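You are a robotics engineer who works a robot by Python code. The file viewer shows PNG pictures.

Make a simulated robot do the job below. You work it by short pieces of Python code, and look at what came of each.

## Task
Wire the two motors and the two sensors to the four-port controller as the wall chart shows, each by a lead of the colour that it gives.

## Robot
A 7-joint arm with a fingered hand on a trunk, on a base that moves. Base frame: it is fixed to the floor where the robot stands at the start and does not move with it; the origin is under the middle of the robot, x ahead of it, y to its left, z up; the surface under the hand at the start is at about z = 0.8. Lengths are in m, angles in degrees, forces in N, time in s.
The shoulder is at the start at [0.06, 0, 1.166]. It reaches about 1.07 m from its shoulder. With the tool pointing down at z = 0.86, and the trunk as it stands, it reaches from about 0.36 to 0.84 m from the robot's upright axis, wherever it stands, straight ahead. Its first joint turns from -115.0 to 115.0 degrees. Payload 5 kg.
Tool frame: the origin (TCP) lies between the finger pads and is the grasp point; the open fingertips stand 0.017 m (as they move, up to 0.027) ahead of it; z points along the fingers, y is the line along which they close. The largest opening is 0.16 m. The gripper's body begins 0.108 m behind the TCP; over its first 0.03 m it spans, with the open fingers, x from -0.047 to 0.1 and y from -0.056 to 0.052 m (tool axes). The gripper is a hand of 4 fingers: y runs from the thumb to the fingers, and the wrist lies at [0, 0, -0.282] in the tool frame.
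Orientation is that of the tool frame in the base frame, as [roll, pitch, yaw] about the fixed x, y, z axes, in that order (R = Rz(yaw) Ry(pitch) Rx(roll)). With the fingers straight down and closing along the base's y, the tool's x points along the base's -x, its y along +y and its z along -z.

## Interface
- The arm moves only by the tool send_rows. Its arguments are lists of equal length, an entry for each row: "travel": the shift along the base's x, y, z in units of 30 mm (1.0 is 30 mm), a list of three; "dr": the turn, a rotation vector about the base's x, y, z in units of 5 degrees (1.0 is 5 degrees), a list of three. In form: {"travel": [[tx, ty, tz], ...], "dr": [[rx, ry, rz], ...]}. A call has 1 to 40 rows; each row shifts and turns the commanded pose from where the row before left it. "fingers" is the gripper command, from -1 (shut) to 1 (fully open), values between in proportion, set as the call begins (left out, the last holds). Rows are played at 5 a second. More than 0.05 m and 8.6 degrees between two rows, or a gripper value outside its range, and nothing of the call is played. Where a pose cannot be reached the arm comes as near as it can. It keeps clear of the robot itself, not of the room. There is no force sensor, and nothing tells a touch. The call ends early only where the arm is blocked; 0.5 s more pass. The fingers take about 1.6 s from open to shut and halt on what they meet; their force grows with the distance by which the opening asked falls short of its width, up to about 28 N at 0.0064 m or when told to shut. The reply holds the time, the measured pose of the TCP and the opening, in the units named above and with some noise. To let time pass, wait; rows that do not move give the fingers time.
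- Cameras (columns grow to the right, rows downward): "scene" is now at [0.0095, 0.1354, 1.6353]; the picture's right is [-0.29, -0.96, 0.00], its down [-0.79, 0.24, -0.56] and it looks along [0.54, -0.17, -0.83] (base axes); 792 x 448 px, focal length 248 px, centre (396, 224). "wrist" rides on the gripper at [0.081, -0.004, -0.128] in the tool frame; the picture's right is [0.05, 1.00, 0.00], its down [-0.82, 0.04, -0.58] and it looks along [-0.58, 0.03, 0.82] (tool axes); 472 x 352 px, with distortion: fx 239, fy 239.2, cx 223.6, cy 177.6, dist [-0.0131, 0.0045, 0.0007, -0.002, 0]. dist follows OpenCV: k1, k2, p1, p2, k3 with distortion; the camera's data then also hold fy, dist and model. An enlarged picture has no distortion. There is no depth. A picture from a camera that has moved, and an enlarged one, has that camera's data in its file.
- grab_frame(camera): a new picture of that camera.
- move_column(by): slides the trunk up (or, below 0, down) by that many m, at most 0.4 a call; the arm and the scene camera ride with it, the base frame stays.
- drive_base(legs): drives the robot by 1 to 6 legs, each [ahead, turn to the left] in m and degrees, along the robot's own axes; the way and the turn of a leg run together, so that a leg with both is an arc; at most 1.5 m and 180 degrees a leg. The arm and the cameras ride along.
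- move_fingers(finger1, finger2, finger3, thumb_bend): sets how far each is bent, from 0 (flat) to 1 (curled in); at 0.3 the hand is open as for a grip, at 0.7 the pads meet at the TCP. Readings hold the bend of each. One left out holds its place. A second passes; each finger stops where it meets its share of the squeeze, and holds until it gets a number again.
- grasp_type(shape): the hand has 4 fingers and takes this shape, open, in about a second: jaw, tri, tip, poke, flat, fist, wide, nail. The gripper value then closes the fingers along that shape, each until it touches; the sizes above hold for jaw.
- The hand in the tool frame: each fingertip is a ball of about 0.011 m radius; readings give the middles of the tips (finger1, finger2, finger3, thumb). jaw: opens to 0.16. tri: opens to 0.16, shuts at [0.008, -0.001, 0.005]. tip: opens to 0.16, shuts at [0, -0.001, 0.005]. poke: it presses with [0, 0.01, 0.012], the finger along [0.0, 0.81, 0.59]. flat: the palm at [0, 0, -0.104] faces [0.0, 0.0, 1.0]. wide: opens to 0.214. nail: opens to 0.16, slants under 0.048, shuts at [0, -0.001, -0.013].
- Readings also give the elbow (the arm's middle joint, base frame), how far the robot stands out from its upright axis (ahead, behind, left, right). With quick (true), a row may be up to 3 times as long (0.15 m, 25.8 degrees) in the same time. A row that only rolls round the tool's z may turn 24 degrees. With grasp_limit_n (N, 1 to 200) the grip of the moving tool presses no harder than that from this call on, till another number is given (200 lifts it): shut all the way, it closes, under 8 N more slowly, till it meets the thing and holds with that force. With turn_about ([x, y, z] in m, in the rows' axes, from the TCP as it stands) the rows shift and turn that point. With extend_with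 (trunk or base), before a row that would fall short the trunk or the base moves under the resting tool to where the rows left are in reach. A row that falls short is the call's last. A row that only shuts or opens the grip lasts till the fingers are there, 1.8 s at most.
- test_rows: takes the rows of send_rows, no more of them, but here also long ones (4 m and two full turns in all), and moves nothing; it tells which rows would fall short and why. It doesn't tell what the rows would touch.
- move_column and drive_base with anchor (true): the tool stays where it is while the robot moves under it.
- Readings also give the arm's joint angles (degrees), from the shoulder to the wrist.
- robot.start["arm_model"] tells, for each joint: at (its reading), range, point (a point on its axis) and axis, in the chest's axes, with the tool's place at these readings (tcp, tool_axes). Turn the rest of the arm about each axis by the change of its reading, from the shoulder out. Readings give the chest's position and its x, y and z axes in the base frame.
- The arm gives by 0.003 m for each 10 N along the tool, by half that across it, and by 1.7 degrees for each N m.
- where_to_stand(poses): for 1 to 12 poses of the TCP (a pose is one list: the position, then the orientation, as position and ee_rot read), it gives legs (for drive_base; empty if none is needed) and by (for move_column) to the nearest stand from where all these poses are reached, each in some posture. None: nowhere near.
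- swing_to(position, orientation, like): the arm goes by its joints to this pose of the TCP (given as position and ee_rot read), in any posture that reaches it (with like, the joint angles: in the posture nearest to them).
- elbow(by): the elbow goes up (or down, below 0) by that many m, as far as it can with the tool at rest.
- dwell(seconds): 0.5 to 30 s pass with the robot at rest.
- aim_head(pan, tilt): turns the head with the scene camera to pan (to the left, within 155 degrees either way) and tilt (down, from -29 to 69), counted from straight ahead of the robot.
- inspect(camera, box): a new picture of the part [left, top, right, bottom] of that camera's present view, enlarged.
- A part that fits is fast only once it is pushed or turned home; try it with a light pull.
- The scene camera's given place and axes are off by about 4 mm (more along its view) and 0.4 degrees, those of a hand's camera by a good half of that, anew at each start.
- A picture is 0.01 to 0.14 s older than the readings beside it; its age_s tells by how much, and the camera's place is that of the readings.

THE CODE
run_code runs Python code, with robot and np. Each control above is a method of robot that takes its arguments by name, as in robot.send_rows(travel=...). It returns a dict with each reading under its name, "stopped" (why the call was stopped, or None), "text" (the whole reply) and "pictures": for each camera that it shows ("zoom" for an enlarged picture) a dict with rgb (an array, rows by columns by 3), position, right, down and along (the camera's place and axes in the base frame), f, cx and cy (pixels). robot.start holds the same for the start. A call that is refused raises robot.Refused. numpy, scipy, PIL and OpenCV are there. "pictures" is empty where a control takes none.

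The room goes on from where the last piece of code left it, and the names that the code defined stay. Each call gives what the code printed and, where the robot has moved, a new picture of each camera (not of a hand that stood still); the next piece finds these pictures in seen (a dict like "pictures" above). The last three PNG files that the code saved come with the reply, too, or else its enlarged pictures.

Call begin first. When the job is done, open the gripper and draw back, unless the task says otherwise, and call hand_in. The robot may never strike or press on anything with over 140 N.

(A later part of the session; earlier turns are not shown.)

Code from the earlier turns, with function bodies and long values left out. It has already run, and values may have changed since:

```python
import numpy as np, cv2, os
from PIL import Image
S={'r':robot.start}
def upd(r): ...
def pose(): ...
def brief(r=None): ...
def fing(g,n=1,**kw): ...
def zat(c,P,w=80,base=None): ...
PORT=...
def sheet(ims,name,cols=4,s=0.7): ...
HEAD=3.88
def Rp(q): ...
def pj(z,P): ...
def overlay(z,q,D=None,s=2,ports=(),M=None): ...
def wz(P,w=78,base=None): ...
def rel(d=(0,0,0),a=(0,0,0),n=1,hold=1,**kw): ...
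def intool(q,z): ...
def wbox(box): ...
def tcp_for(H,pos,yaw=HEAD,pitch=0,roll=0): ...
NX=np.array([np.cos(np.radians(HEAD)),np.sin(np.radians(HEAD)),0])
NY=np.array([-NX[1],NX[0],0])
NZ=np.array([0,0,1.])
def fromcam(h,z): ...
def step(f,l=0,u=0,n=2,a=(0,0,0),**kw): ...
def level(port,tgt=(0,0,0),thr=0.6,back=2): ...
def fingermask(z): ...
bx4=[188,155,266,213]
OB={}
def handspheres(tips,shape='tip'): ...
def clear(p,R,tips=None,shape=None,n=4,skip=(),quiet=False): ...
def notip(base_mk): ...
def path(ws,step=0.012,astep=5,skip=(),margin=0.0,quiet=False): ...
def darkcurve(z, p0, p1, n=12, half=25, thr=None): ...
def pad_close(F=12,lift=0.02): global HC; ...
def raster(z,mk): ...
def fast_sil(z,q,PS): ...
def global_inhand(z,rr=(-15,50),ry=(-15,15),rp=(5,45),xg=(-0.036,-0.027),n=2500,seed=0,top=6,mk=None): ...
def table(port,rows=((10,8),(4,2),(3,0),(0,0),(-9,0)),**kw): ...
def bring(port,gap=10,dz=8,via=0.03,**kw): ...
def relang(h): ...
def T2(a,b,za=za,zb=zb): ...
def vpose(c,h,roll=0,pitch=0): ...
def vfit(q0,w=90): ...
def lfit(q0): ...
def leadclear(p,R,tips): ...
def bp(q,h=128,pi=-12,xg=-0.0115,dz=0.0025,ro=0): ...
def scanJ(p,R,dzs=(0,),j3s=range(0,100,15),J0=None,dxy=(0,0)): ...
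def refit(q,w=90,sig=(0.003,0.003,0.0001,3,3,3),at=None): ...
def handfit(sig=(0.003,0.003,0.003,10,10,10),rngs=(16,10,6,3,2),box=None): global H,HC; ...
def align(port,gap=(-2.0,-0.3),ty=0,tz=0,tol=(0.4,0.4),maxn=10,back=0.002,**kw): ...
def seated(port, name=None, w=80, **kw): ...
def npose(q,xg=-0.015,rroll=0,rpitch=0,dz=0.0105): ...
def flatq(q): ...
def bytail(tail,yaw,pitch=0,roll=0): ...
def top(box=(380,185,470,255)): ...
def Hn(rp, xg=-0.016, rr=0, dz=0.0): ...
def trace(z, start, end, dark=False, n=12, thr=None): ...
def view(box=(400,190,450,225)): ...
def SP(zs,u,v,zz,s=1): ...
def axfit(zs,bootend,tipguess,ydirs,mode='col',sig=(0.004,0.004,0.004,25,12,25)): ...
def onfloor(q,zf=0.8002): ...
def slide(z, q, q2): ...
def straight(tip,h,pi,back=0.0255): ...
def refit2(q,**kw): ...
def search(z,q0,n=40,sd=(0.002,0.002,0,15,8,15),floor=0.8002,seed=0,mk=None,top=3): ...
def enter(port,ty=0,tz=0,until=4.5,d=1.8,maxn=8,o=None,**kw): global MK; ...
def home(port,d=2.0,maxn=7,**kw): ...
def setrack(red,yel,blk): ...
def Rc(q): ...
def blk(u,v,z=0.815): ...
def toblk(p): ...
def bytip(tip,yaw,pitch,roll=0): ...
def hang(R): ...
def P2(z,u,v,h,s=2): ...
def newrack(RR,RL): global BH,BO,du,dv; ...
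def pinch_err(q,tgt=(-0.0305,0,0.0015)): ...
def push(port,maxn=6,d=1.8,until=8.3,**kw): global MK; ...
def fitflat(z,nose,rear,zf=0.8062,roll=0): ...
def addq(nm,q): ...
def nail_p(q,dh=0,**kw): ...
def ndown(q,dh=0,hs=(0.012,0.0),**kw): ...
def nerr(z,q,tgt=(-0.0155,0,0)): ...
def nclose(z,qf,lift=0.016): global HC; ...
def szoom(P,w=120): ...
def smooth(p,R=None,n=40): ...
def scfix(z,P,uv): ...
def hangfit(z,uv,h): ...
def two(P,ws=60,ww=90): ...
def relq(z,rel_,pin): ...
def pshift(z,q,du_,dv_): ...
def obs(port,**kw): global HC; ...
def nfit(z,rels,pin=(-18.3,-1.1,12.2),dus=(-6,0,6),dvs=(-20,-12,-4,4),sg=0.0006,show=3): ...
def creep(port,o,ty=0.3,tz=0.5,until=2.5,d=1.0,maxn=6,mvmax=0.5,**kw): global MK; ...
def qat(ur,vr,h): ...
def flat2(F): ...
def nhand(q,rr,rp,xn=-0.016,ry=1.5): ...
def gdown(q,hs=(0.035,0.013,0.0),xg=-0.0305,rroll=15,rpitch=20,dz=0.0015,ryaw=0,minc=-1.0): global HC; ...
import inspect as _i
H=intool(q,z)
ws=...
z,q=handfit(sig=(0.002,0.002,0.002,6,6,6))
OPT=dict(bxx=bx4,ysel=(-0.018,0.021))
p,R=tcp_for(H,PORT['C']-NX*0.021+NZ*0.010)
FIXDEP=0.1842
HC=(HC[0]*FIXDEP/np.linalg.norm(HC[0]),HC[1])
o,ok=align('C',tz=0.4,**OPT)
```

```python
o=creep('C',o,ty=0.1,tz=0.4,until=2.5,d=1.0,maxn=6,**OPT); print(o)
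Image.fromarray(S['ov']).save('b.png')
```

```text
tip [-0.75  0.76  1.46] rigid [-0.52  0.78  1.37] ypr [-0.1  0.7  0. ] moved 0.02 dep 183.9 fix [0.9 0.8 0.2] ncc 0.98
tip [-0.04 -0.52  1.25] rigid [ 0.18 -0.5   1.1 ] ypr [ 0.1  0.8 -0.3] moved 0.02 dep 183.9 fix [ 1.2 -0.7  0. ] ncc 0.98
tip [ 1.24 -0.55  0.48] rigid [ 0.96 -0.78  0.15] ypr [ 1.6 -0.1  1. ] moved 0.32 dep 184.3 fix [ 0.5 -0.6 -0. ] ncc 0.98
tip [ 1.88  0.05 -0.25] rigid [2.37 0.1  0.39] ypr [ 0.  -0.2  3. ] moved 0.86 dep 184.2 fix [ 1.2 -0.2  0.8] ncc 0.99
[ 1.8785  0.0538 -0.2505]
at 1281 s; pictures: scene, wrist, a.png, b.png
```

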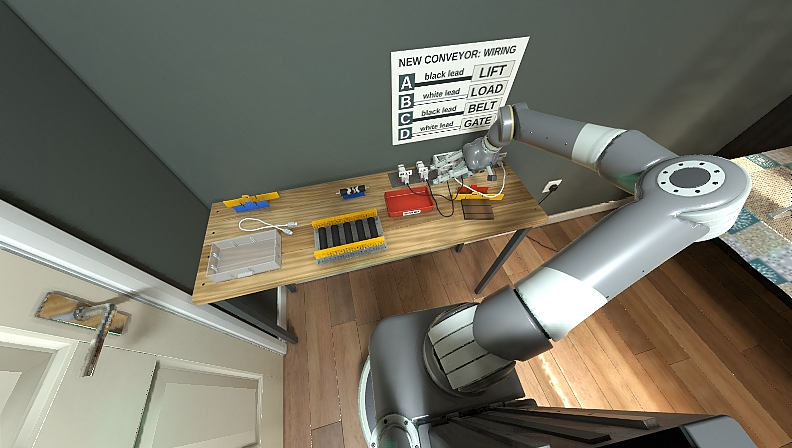

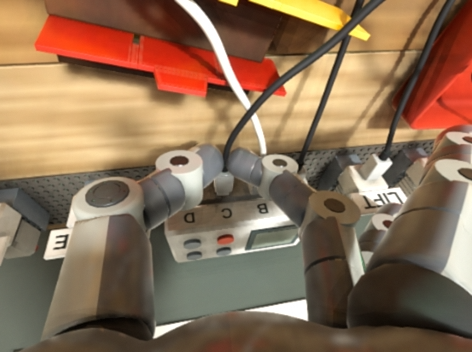

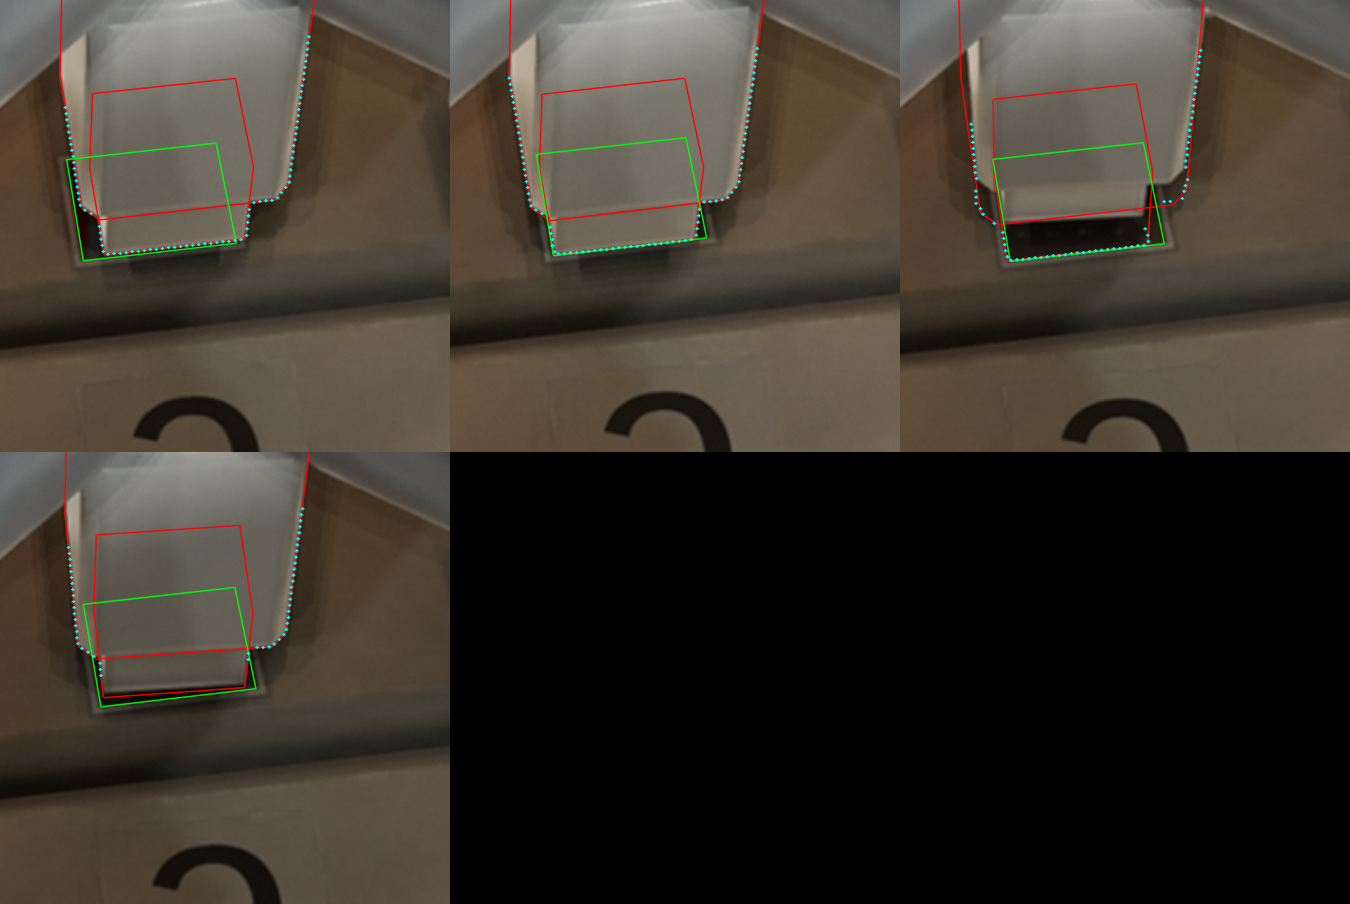

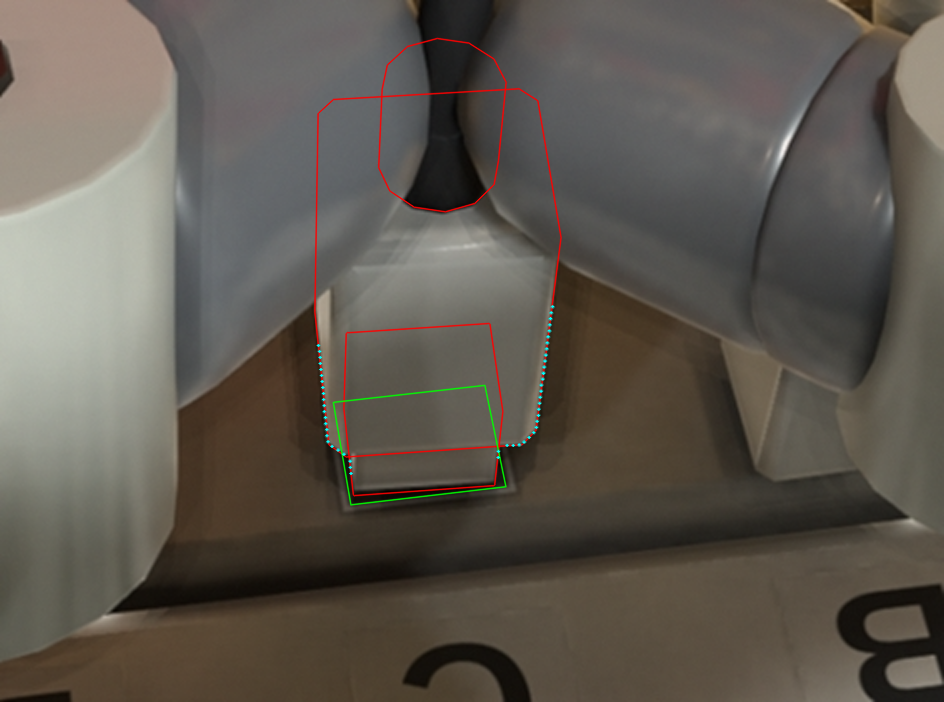

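```python
ims=[]
MK=fingermask
o=obs('C',**OPT); ims.append(S['ov'][250:,250:700])
step(-3,0,0.5,n=2)
o=obs('C',**OPT); ims.append(S['ov'][250:,250:700])
z=wbox(bx4); qg=global_inhand(z,rr=(-5,30),ry=(-12,15),rp=(5,45),xg=(-0.036,-0.027),n=1500); ims.append(overlay(z,qg,s=2)[250:,250:700])
sheet(ims,'a.png',3,1.2)
```

```text
tip [ 1.62  0.08 -0.42] rigid [ 1.85  0.05 -0.24] ypr [0.2 0.9 3.4] moved 0.12 dep 184.0 fix [ 1.1 -0.2  0.8] ncc 0.98
tip [-1.69  0.76 -1.38] rigid [-1.24  0.75 -0.77] ypr [0.5 2.3 3.4] moved 0.55 dep 184.0 fix [ 0.4 -0.4  0.1] ncc 0.98
0.98 rel roll,yaw,pitch [ 6.3 -0.4 21.3] pinch in plug [-29.   -1.1   0.7] dep 183.2
0.97 rel roll,yaw,pitch [ 6.4 -0.4 21.3] pinch in plug [-29.1  -1.1   0.7] dep 183.3
0.97 rel roll,yaw,pitch [ 6.4 -0.4 21.3] pinch in plug [-29.2  -1.1   0.8] dep 183.4
at 1282 s; pictures: scene, wrist, a.png
```

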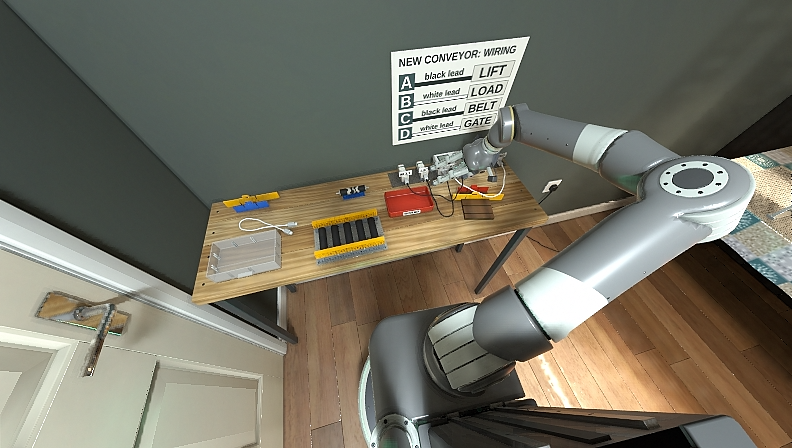

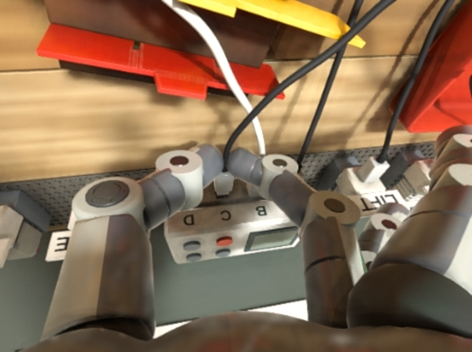

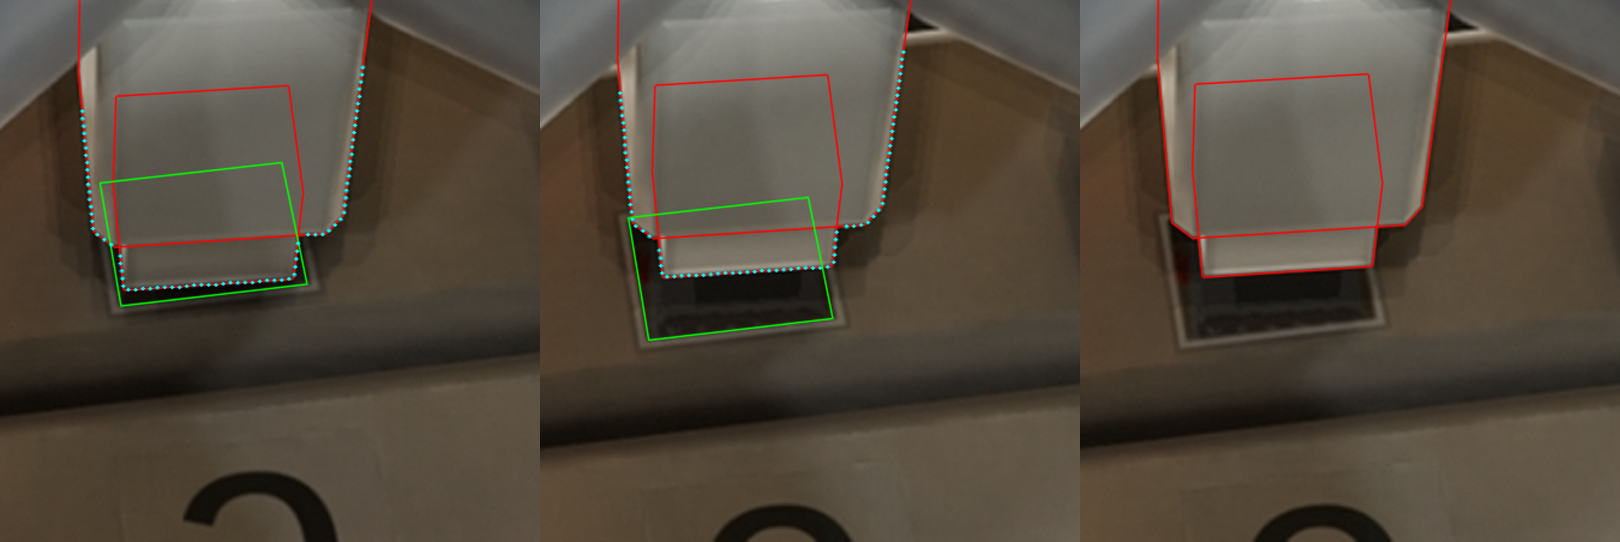

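```python
H=intool(fromcam(HC,z),z); print(relang(H)); print(S['r']['fingertips'])
for ro in (0,1.5,3):
    p,R=tcp_for(H,PORT['C']+NX*0.001,roll=ro); print(ro,hang(R)); clear(p,R,n=4)
```

```text
[ 6.5 -0.3 21.2]
[[0.0304, 0.1254, -0.0158], [0.0004, 0.0104, 0.0051], [-0.0296, 0.1191, -0.0097], [-0.0003, -0.0151, 0.0033]]
0 [ 1.1 21.   7. ]
[(-4.1, 'LIFTlab', 'f3_0'), (-3.3, 'bootB', 'f2_0'), (-1.3, 'plugB', 'f2_0'), (10.3, 'LIFT', 'f3_0')]
1.5 [ 0.5 20.9  8.6]
[(-2.8, 'LIFTlab', 'f3_0'), (-2.7, 'bootB', 'f2_0'), (-1.1, 'plugB', 'f2_0'), (13.3, 'LIFT', 'f3_0')]
3 [-0.1 20.8 10.2]
[(-2.1, 'bootB', 'f2_0'), (-0.9, 'LIFTlab', 'f3_0'), (-0.9, 'plugB', 'f2_0'), (16.2, 'LIFT', 'f3_0')]
at 1282 s; pictures: none, as the robot has not moved
```

```python
step(-2,0,1,n=1)
for i in range(2): upd(robot.move_fingers(finger1=0,finger3=0))
print(S['r']['fingertips'])
o=obs('C',**OPT); H=intool(fromcam(HC,S['z']),S['z']); print(relang(H))
for ya,pi,ro in [(0,0,0),(0,0,2),(0,0,3.4),(1.5,0,3.4),(0,2,3.4)]:
    p,R=tcp_for(H,PORT['C']+NX*0.0005,yaw=HEAD+ya,pitch=pi,roll=ro); print(ya,pi,ro,hang(R)); clear(p,R,n=4)
print(OB['LIFTlab'])
```

```text
[[0.0297, 0.1207, -0.0103], [0.0004, 0.0104, 0.0051], [-0.0302, 0.1222, -0.0134], [-0.0003, -0.0151, 0.0033]]
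tip [-3.77  0.29 -0.5 ] rigid [-3.61  0.31 -0.58] ypr [0.6 2.5 3.5] moved 0.02 dep 184.0 fix [ 0.6  1.  -0.4] ncc 0.98
[ 6.6 -0.3 21.4]
0 0 0 [ 1.  21.2  7. ]
[(-4.6, 'bootB', 'f2_0'), (-0.9, 'LIFTlab', 'f3_0'), (-0.7, 'plugB', 'f2_0'), (13.3, 'plugA', 'f2_drum1')]
0 0 2 [ 0.2 21.1  9.2]
[(-4.0, 'bootB', 'f2_0'), (-0.6, 'plugB', 'f2_0'), (1.5, 'LIFTlab', 'f3_0'), (14.7, 'plugA', 'f2_drum1')]
0 0 3.4 [-0.3 21.  10.7]
[(-3.6, 'bootB', 'f2_0'), (-0.4, 'plugB', 'f2_0'), (3.7, 'LIFTlab', 'f3_0'), (15.6, 'plugA', 'f2_drum1')]
1.5 0 3.4 [ 1.2 21.  10.7]
[(-2.8, 'bootB', 'f2_0'), (0.3, 'plugB', 'f2_0'), (5.7, 'LIFTlab', 'f3_0'), (16.2, 'plugA', 'f2_drum1')]
0 2 3.4 [-0.3 19.  10.5]
[(-3.0, 'bootB', 'f2_0'), (-0.5, 'plugB', 'f2_0'), (2.9, 'LIFTlab', 'f3_0'), (16.2, 'plugA', 'f2_drum1')]
(array([ 0.6337, -0.1536,  0.8622]), array([[ 0.9977, -0.0677,  0.    ],
       [ 0.0677,  0.9977,  0.    ],
       [ 0.    ,  0.    ,  1.    ]]), array([0.0015, 0.0238, 0.0103]))
at 1284 s; pictures: scene, wrist, 2909_zoom.png, 2911_zoom.png
```

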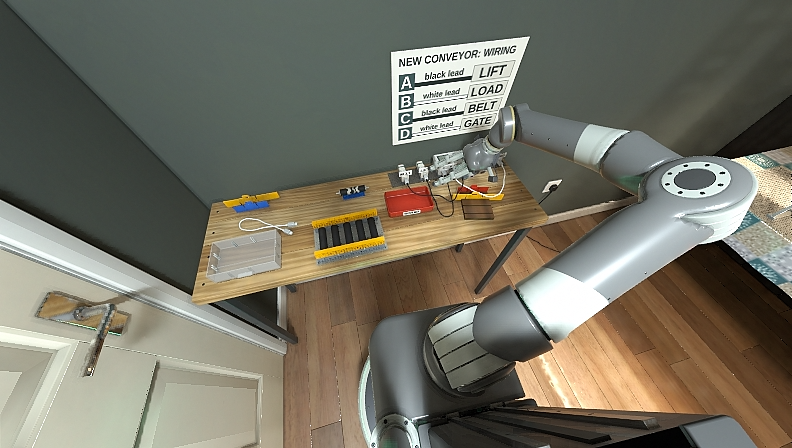

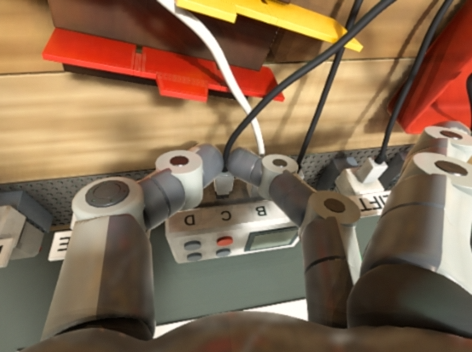

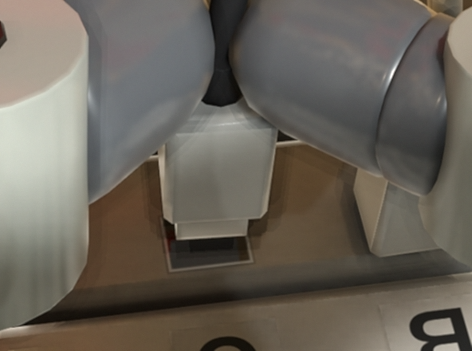

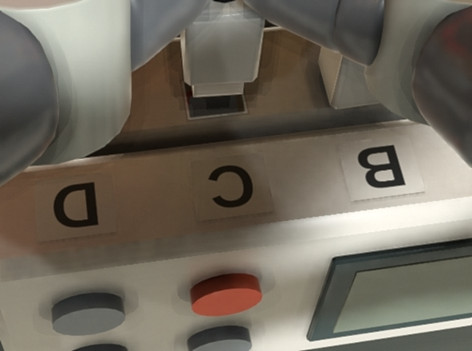

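```python
fing(-1,3,grasp_limit_n=13)
for i in range(3): upd(robot.move_fingers(finger1=0,finger3=0)); print(np.array(S['r']['fingertips'])[[0,2],1])
o=obs('C',**OPT); H=intool(fromcam(HC,S['z']),S['z']); print(relang(H))
p,R=tcp_for(H,PORT['C']+NX*0.0005,yaw=HEAD,pitch=0,roll=2.5)
for h in handspheres(S['r']['fingertips'],'tip'):
    if h[0].startswith('f2'):
        w=p+R@np.array(h[1])-PORT['B']; print(h[0],np.round(np.array([w@NX,w@NY,w[2]])*1000,1),h[2])
Image.fromarray(wbox([215,120,315,195])['rgb']).resize((944,704)).save('a.png')
```

```text
g -1 w 0.0017 bend [0.05, 0.71, 0.03, 0.67] tips [[0.0304, 0.1192, -0.0102], [0.0001, 0.0056, 0.0059], [-0.0297, 0.1237, -0.014], [0.0002, -0.0174, 0.0046]]
[0.1226 0.125 ]
[0.1249 0.125 ]
[0.1249 0.125 ]
tip [-3.98 -0.15 -0.85] rigid [-3.76  0.29 -0.61] ypr [-0.1  2.8  0.6] moved 0.43 dep 184.1 fix [ 0.5  1.  -0.3] ncc 0.98
[ 9.5  0.4 21.5]
f2_0 [-29.1 -19.5   0.9] 0.011
f2_0 [-30.1 -16.6   4. ] 0.011083333333333334
f2_0 [-31.1 -13.7   7.2] 0.011166666666666667
f2_0 [-32.1 -10.7  10.3] 0.01125
f2_0 [-33.1  -7.8  13.5] 0.011333333333333334
f2_0 [-34.1  -4.9  16.6] 0.011416666666666667
f2_0 [-35.1  -2.   19.8] 0.0115
f2_1 [-35.1  -2.   19.8] 0.0115
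f2_1 [-37.4   0.1  26.3] 0.011666666666666667
f2_1 [-39.8   2.3  32.8] 0.011833333333333335
f2_1 [-42.1   4.5  39.2] 0.012
f2_1 [-44.5   6.7  45.7] 0.012166666666666666
f2_1 [-46.8   8.9  52.2] 0.012333333333333333
f2_1 [-49.2  11.1  58.7] 0.0125
f2_2 [-49.2  11.1  58.7] 0.0125
f2_2 [-53.    7.7  67.8] 0.012583333333333335
f2_2 [-56.9   4.2  76.8] 0.012666666666666668
f2_2 [-60.7   0.8  85.9] 0.012750000000000001
f2_2 [-64.5  -2.6  94.9] 0.012833333333333334
f2_2 [-68.4  -6.1 104. ] 0.012916666666666667
f2_2 [-72.2  -9.5 113. ] 0.013
f2_drum1 [-25.4   7.5  25.8] 0.001
f2_drum1 [-22.6   5.9  18.4] 0.001
f2_drum1 [-21.5  -0.7  14. ] 0.001
f2_drum1 [-22.5  -8.6  15.3] 0.001
f2_drum1 [-25.2 -13.   21.4] 0.001
f2_drum1 [-28.  -11.5  28.8] 0.001
f2_drum1 [-29.2  -4.9  33.1] 0.001
f2_drum1 [-28.1   3.   31.9] 0.001
f2_drum1 [-44.9   9.   18.2] 0.001
f2_drum1 [-42.2   7.4  10.8] 0.001
f2_drum1 [-41.    0.8   6.5] 0.001
f2_drum1 [-42.1  -7.1   7.7] 0.001
f2_drum1 [-44.8 -11.6  13.8] 0.001
f2_drum1 [-47.5 -10.   21.2] 0.001
f2_drum1 [-48.7  -3.4  25.5] 0.001
f2_drum1 [-47.6   4.5  24.3] 0.001
f2_drum2 [-38.6  21.5  65.2] 0.001
f2_drum2 [-35.6  19.8  57.1] 0.001
f2_drum2 [-34.3  12.5  52.4] 0.001
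f2_drum2 [-35.4   3.9  53.8] 0.001
f2_drum2 [-38.4  -1.   60.4] 0.001
f2_drum2 [-41.4   0.7  68.5] 0.001
f2_drum2 [-42.7   8.   73.3] 0.001
f2_drum2 [-41.5  16.6  71.9] 0.001
f2_drum2 [-60.   23.1  56.9] 0.001
f2_drum2 [-56.9  21.4  48.8] 0.001
f2_drum2 [-55.6  14.1  44.1] 0.001
f2_drum2 [-56.8   5.5  45.5] 0.001
f2_drum2 [-59.8   0.6  52.2] 0.001
f2_drum2 [-62.8   2.3  60.2] 0.001
f2_drum2 [-64.1   9.6  65. ] 0.001
f2_drum2 [-62.9  18.2  63.7] 0.001
f2nail [-25.  -17.3  -9.1] 0.003
at 1288 s; pictures: scene, wrist, a.png
```

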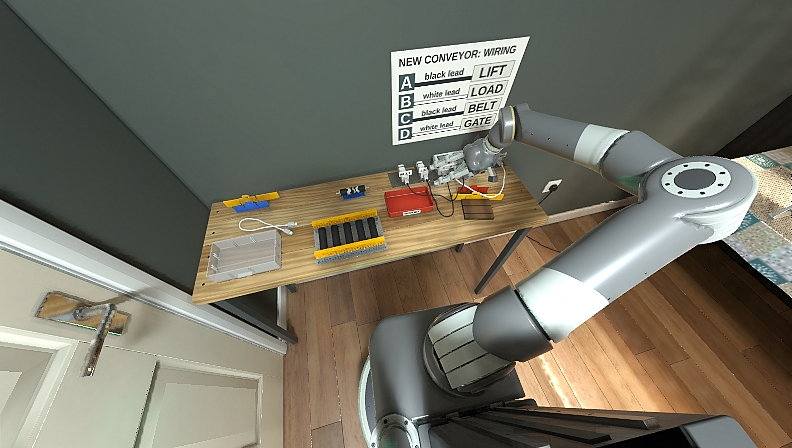

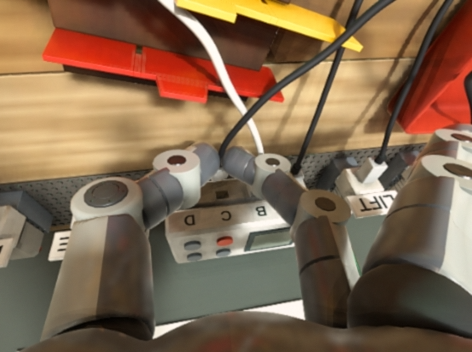

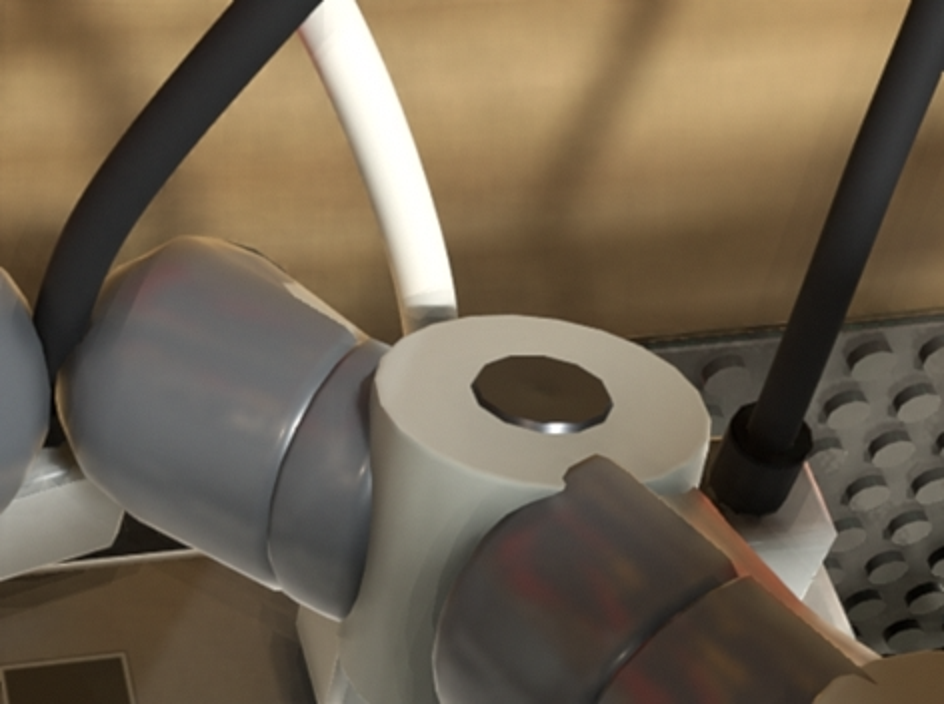

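```python
z=wbox([180,120,270,205]); brief(); print(S['r']['fingertips'])
sheet([cv2.resize(z['rgb'],None,fx=2,fy=2),szoom(PORT['C']-NX*0.03-NZ*0.015,60)['rgb']],'a.png',2,1.0)
```

```text
t 1288.2 pos [0.5938, -0.2856, 0.8421] rot [169.4, 18.5, -179.7] w 0.1306 stop None J [78.7, 56.6, 74.4, 101.1, -65.5, 59.9, -101.0] elbow [0.1295, -0.3799, 1.2161]
[[0.0299, 0.1249, -0.0142], [-0.0004, 0.0067, 0.0059], [-0.0302, 0.125, -0.0157], [0.0002, -0.0174, 0.0046]]
at 1288 s; pictures: a.png
```

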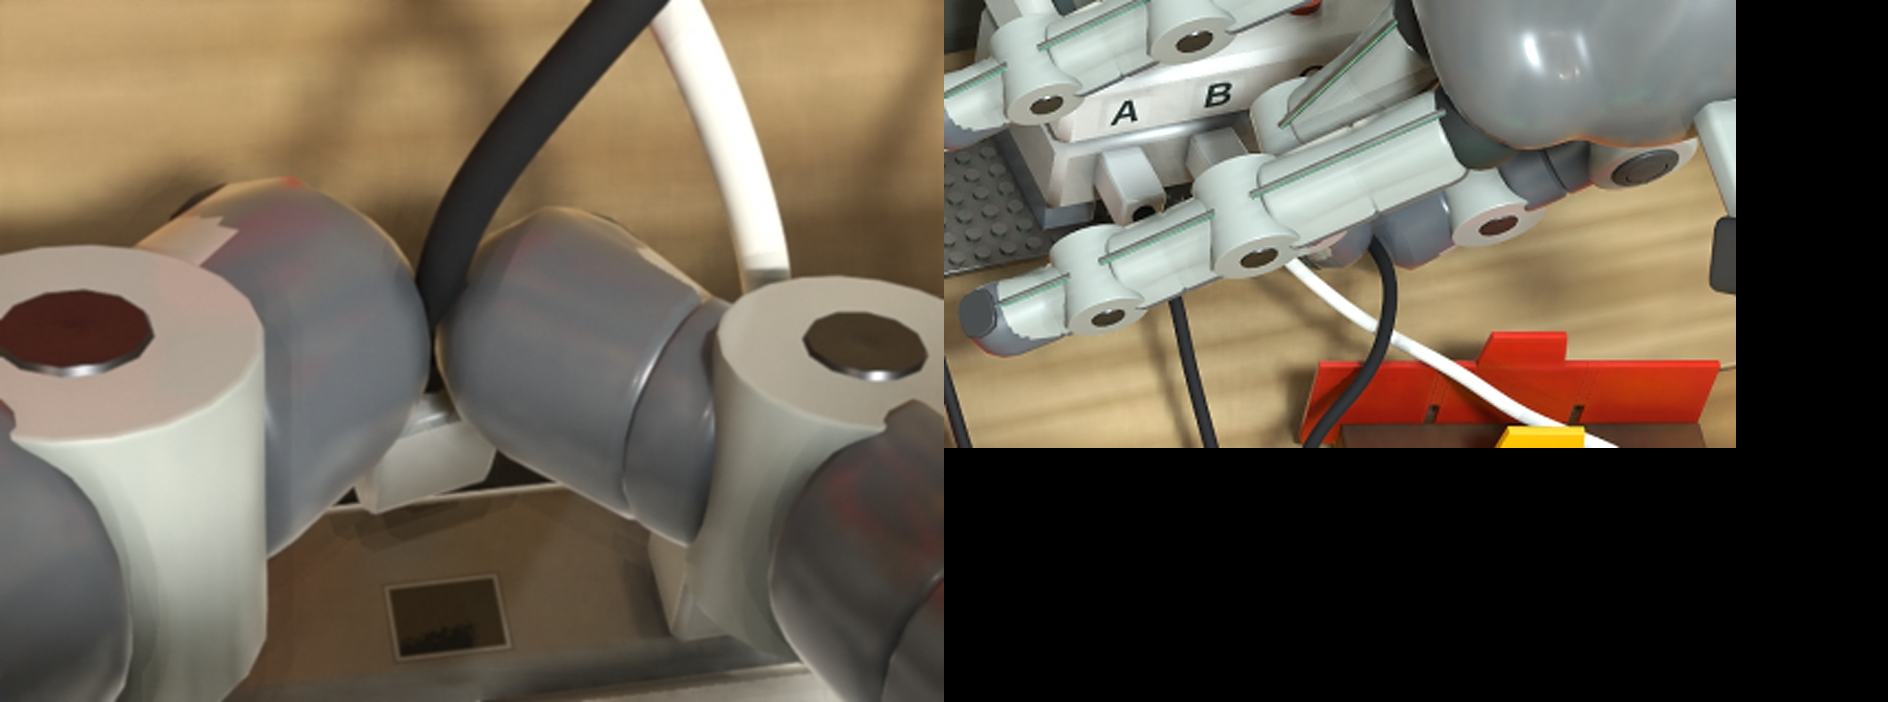

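```python
z=wbox([190,140,256,190]); mk=fingermask(z)
c=z['tcp']+z['R']@(z['tips'][1]*0.5+z['tips'][3]*0.5); print('pinch',c,(c-PORT['C'])@NX)
im=np.clip(z['rgb'].astype(float)*1.5,0,255).astype(np.uint8)
Image.fromarray(cv2.resize(im,None,fx=2.5,fy=2.5,interpolation=cv2.INTER_CUBIC)).save('a.png')
print(OB['ctrl'])
```

```text
pinch [ 0.5959 -0.2899  0.8363] -0.04354753670392214
(array([ 0.673 , -0.2662,  0.8345]), array([[ 0.9977, -0.0677,  0.    ],
       [ 0.0677,  0.9977,  0.    ],
       [ 0.    ,  0.    ,  1.    ]]), array([0.035 , 0.061 , 0.0345]))
at 1288 s; pictures: a.png
```

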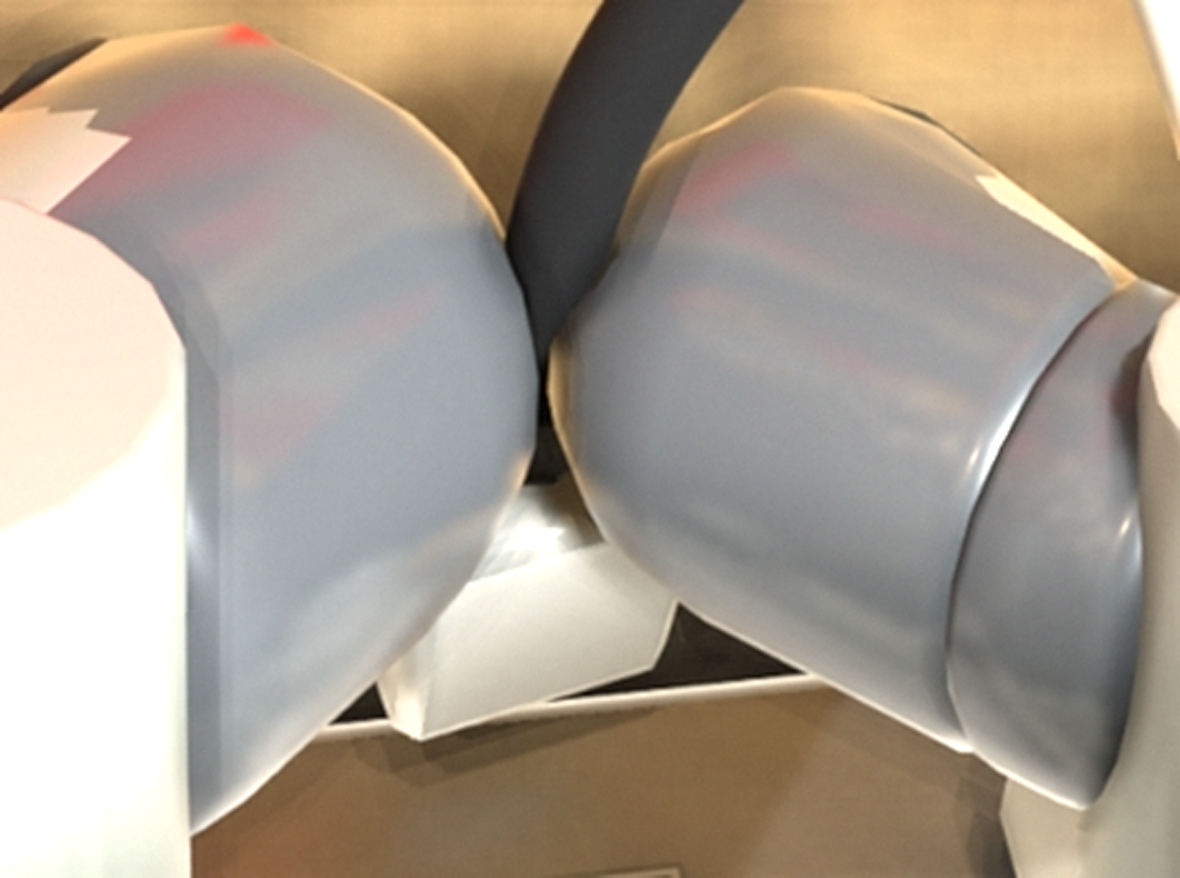

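```python
from scipy.optimize import least_squares
# corners in 2.5x picture: front-top edge right(-y)/left(+y), rear-top edge points, boot root
def proj(qv,P): return pj(z,np.array(P)@Rp(qv).T+qv[:3])
obsP=np.array([[425,738],[655,668]])/2.5
def res(qv):
    u=proj(qv,[[0,-0.0058,0.006],[0,0.0058,0.006]]); r=list((u-obsP).ravel())
    a,b=proj(qv,[[-0.022,-0.005,0.0058],[-0.022,0.005,0.0058]]); n=np.array([-(b-a)[1],(b-a)[0]]); n/=np.linalg.norm(n)
    for pt in np.array([[470,583],[605,543]])/2.5: r.append((pt-a)@n)
    a,b=proj(qv,[[0,0.0062,0.0056],[-0.022,0.0062,0.0056]]); n=np.array([-(b-a)[1],(b-a)[0]]); n/=np.linalg.norm(n); r.append((np.array([678,603])/2.5-a)@n)
    u=proj(qv,[[-0.022,0,0.003]])[0]; r+=list((u-np.array([533,487])/2.5)*0.5)
    return r
for g in (20,35,50):
    q0=np.r_[c+Rp(np.r_[0,0,0,HEAD,g,0])[:,0]*0.031-NZ*0.004,HEAD,g,0]
    s=least_squares(res,q0,x_scale=[1e-3]*3+[1]*3); qv=s.x; print(round(s.cost,2),np.round(qv,4),'pinch in plug',np.round(Rp(qv).T@(c-qv[:3])*1000,1),'tip',np.round(qv[:3]+Rp(qv)[:,0]*0.009,4))
Image.fromarray(overlay(z,qv,s=2)).save('a.png')
```

```text
3.38 [ 0.6324 -0.2848  0.8194  6.6075 19.1581 -9.395 ] pinch in plug [-40.4  -1.4   3.7] tip [ 0.6408 -0.2839  0.8164]
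3.38 [ 0.6324 -0.2848  0.8194  6.6075 19.1581 -9.395 ] pinch in plug [-40.4  -1.4   3.7] tip [ 0.6408 -0.2839  0.8164]
3.38 [ 0.6324 -0.2848  0.8194  6.6075 19.1581 -9.395 ] pinch in plug [-40.4  -1.4   3.7] tip [ 0.6408 -0.2839  0.8164]
at 1288 s; pictures: a.png
```

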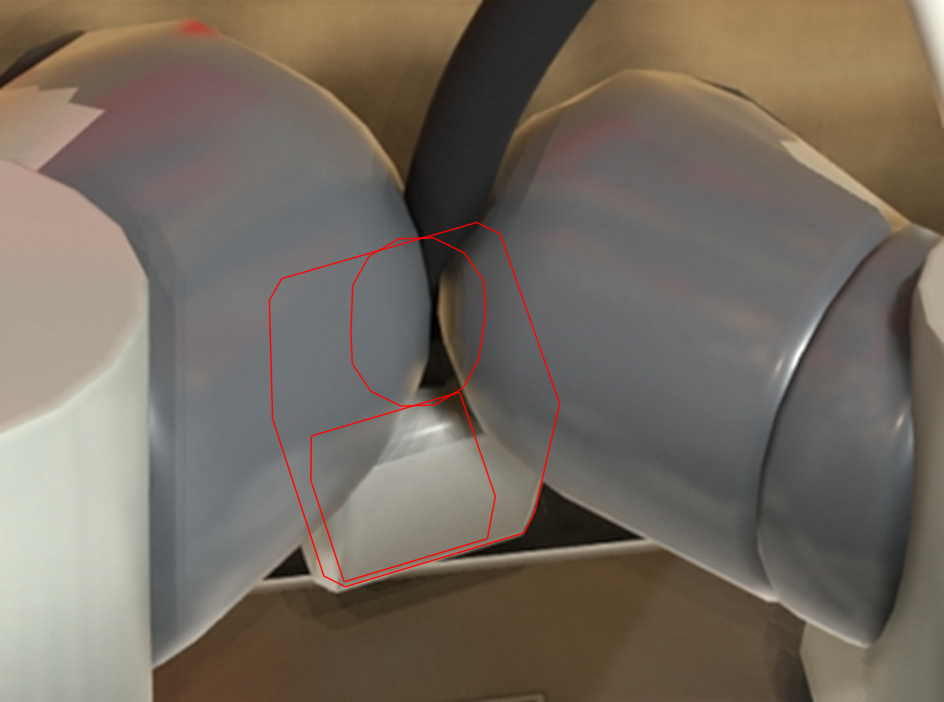

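```python
p0,R0=pose(); clear(p0+[0,0,-0.005],R0,n=5)
r=upd(robot.send_rows(travel=[[0,0,-0.0025/0.03]]*2+[[0,0,0]],dr=[[0,0,0]]*3,fingers=-0.885,grasp_limit_n=6)); print(r['fingertips'])
z=wbox([180,120,270,205]); brief()
sheet([cv2.resize(z['rgb'],None,fx=2,fy=2),szoom(PORT['C']-NX*0.03-NZ*0.015,60)['rgb']],'a.png',2,1.0)
```

```text
[(5.5, 'bootB', 'f2_0'), (12.2, 'plugB', 'f2_drum1'), (13.3, 'table', 'thumbnail'), (13.7, 'LIFTlab', 'f3_0'), (20.8, 'bootA', 'f2_drum1')]
[[0.0299, 0.1246, -0.0154], [0.0005, 0.0172, 0.0063], [-0.0305, 0.1252, -0.0154], [0.0002, -0.0177, 0.0039]]
t 1289.3 pos [0.5943, -0.2847, 0.8386] rot [169.4, 18.5, -179.7] w 0.0121 stop None J [78.5, 56.9, 74.0, 101.2, -65.7, 59.4, -100.7] elbow [0.1297, -0.38, 1.2152]
Traceback (most recent call last):
  File "code273", line 4, in szoom
    def szoom(P,w=120): return zat('scene',np.array(P),w)
                               ~~~^^^^^^^^^^^^^^^^^^^^^^^
  File "code13", line 4, in zat
    u,v=proj(base,P); H,W=base['rgb'].shape[:2]; h=w*H/W
        ~~~~^^^^^^^^
  File "code344", line 3, in proj
    def proj(qv,P): return pj(z,np.array(P)@Rp(qv).T+qv[:3])
                                            ~~^^^^
  File "code22", line 19, in Rp
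    def Rp(q): return Rot.from_euler('ZYX',q[3:6],degrees=True).as_matrix()   # yaw, pitch(down +), roll
                                           ~^^^^^
KeyError: slice(3, 6, None)
at 1289 s; pictures: scene, wrist, 2927_zoom.png
```

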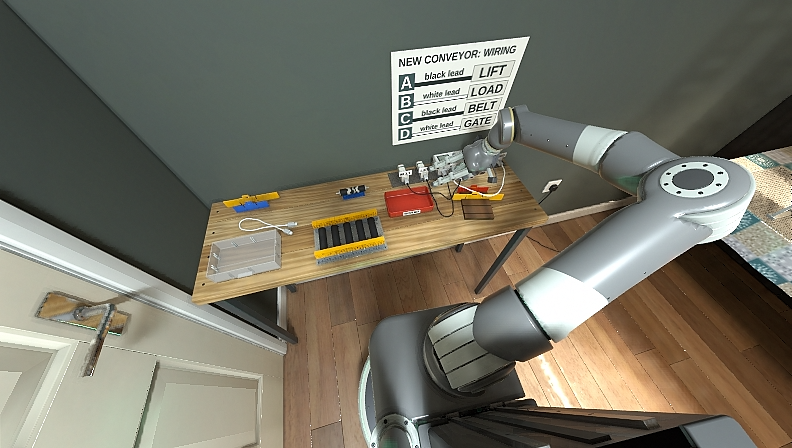

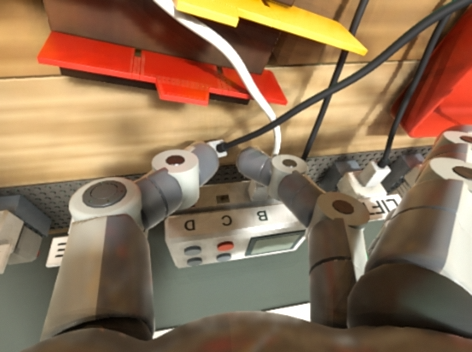

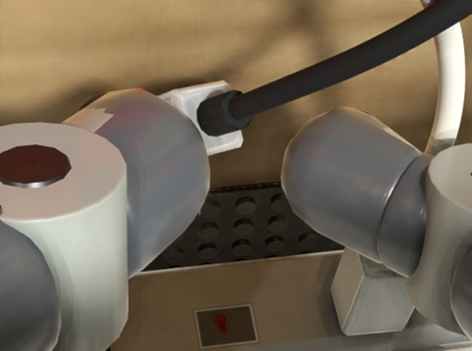

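```python
import linecache, re
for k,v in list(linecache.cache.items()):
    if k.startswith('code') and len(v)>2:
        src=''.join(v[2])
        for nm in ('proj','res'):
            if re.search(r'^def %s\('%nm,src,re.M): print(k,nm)
for k in ['code13','code12','code11','code10']:
    pass
import gc, types
print([ (f.__code__.co_filename,f.__code__.co_firstlineno) for f in gc.get_objects() if isinstance(f,types.FunctionType) and f.__name__ in ('proj',) and f.__code__.co_filename.startswith('code')])
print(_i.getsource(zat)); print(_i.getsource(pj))
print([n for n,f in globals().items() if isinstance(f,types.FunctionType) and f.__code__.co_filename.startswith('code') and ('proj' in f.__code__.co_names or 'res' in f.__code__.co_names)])
```

```text
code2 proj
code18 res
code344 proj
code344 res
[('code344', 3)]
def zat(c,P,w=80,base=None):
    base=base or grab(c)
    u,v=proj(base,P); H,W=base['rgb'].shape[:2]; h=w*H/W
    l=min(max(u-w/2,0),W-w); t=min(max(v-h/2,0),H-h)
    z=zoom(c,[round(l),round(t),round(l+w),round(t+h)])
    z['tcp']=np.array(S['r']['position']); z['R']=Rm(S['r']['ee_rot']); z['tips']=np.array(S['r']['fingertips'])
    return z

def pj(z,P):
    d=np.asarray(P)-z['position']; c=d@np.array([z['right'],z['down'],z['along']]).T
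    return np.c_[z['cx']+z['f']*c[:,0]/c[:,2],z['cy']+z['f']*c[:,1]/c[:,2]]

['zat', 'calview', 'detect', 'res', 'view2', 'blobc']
at 1289 s; pictures: none, as the robot has not moved
```

```python
import ast
def restore(cell,name):
    src=''.join(linecache.cache[cell][2]); t=ast.parse(src)
    for n in t.body:
        if isinstance(n,ast.FunctionDef) and n.name==name:
            seg=ast.get_source_segment(src,n); print(seg); exec(seg,globals())
restore('code2','proj'); restore('code18','res')
z=wbox([165,105,305,210]); brief()
sheet([cv2.resize(z['rgb'],None,fx=2,fy=2),szoom(PORT['C']-NX*0.06-NZ*0.015,110)['rgb']],'a.png',2,1.0)
```

```text
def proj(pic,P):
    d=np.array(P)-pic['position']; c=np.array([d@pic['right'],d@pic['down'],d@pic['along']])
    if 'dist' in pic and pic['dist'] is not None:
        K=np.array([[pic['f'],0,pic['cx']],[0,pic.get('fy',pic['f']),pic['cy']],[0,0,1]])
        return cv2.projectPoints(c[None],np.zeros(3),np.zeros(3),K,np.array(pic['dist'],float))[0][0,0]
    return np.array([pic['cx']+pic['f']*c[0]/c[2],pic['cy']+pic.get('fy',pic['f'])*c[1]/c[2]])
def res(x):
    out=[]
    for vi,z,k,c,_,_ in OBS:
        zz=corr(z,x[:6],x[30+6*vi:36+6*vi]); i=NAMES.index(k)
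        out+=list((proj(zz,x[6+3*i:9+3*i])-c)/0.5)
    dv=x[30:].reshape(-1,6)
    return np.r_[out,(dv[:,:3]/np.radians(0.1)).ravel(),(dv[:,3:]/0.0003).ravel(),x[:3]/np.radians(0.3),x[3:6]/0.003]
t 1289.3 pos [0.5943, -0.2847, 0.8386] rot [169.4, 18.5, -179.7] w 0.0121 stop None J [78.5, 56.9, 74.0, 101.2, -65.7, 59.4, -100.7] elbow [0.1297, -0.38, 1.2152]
at 1289 s; pictures: a.png
```

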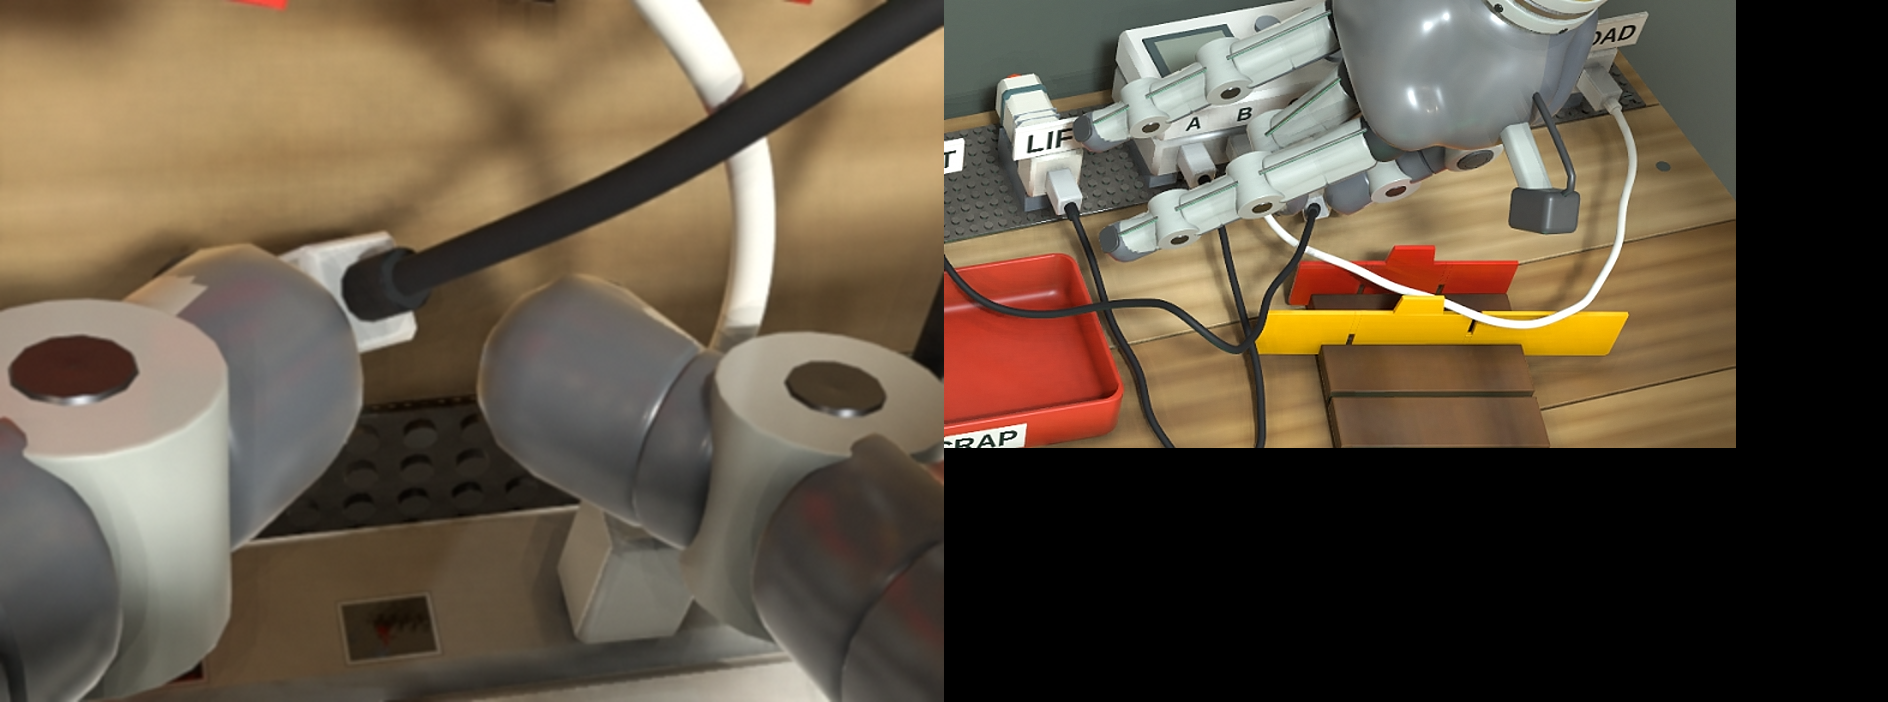

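```python
p0,R0=pose(); rel([0,0,0.015],n=3); rel([-0.005,0,0.02],n=3)
Pg=np.array([0.605,-0.285,0.815])
z=wz(Pg,80); zs=szoom(Pg,60); brief()
sheet([cv2.resize(z['rgb'],None,fx=2,fy=2),zs['rgb']],'a.png',2,1.0)
```

```text
t 1291.2 pos [0.5911, -0.2871, 0.872] rot [169.5, 18.5, -179.7] w 0.01 stop None J [80.2, 54.2, 76.7, 100.6, -63.4, 62.6, -103.1] elbow [0.1213, -0.3731, 1.2253]
at 1291 s; pictures: scene, wrist, a.png
```

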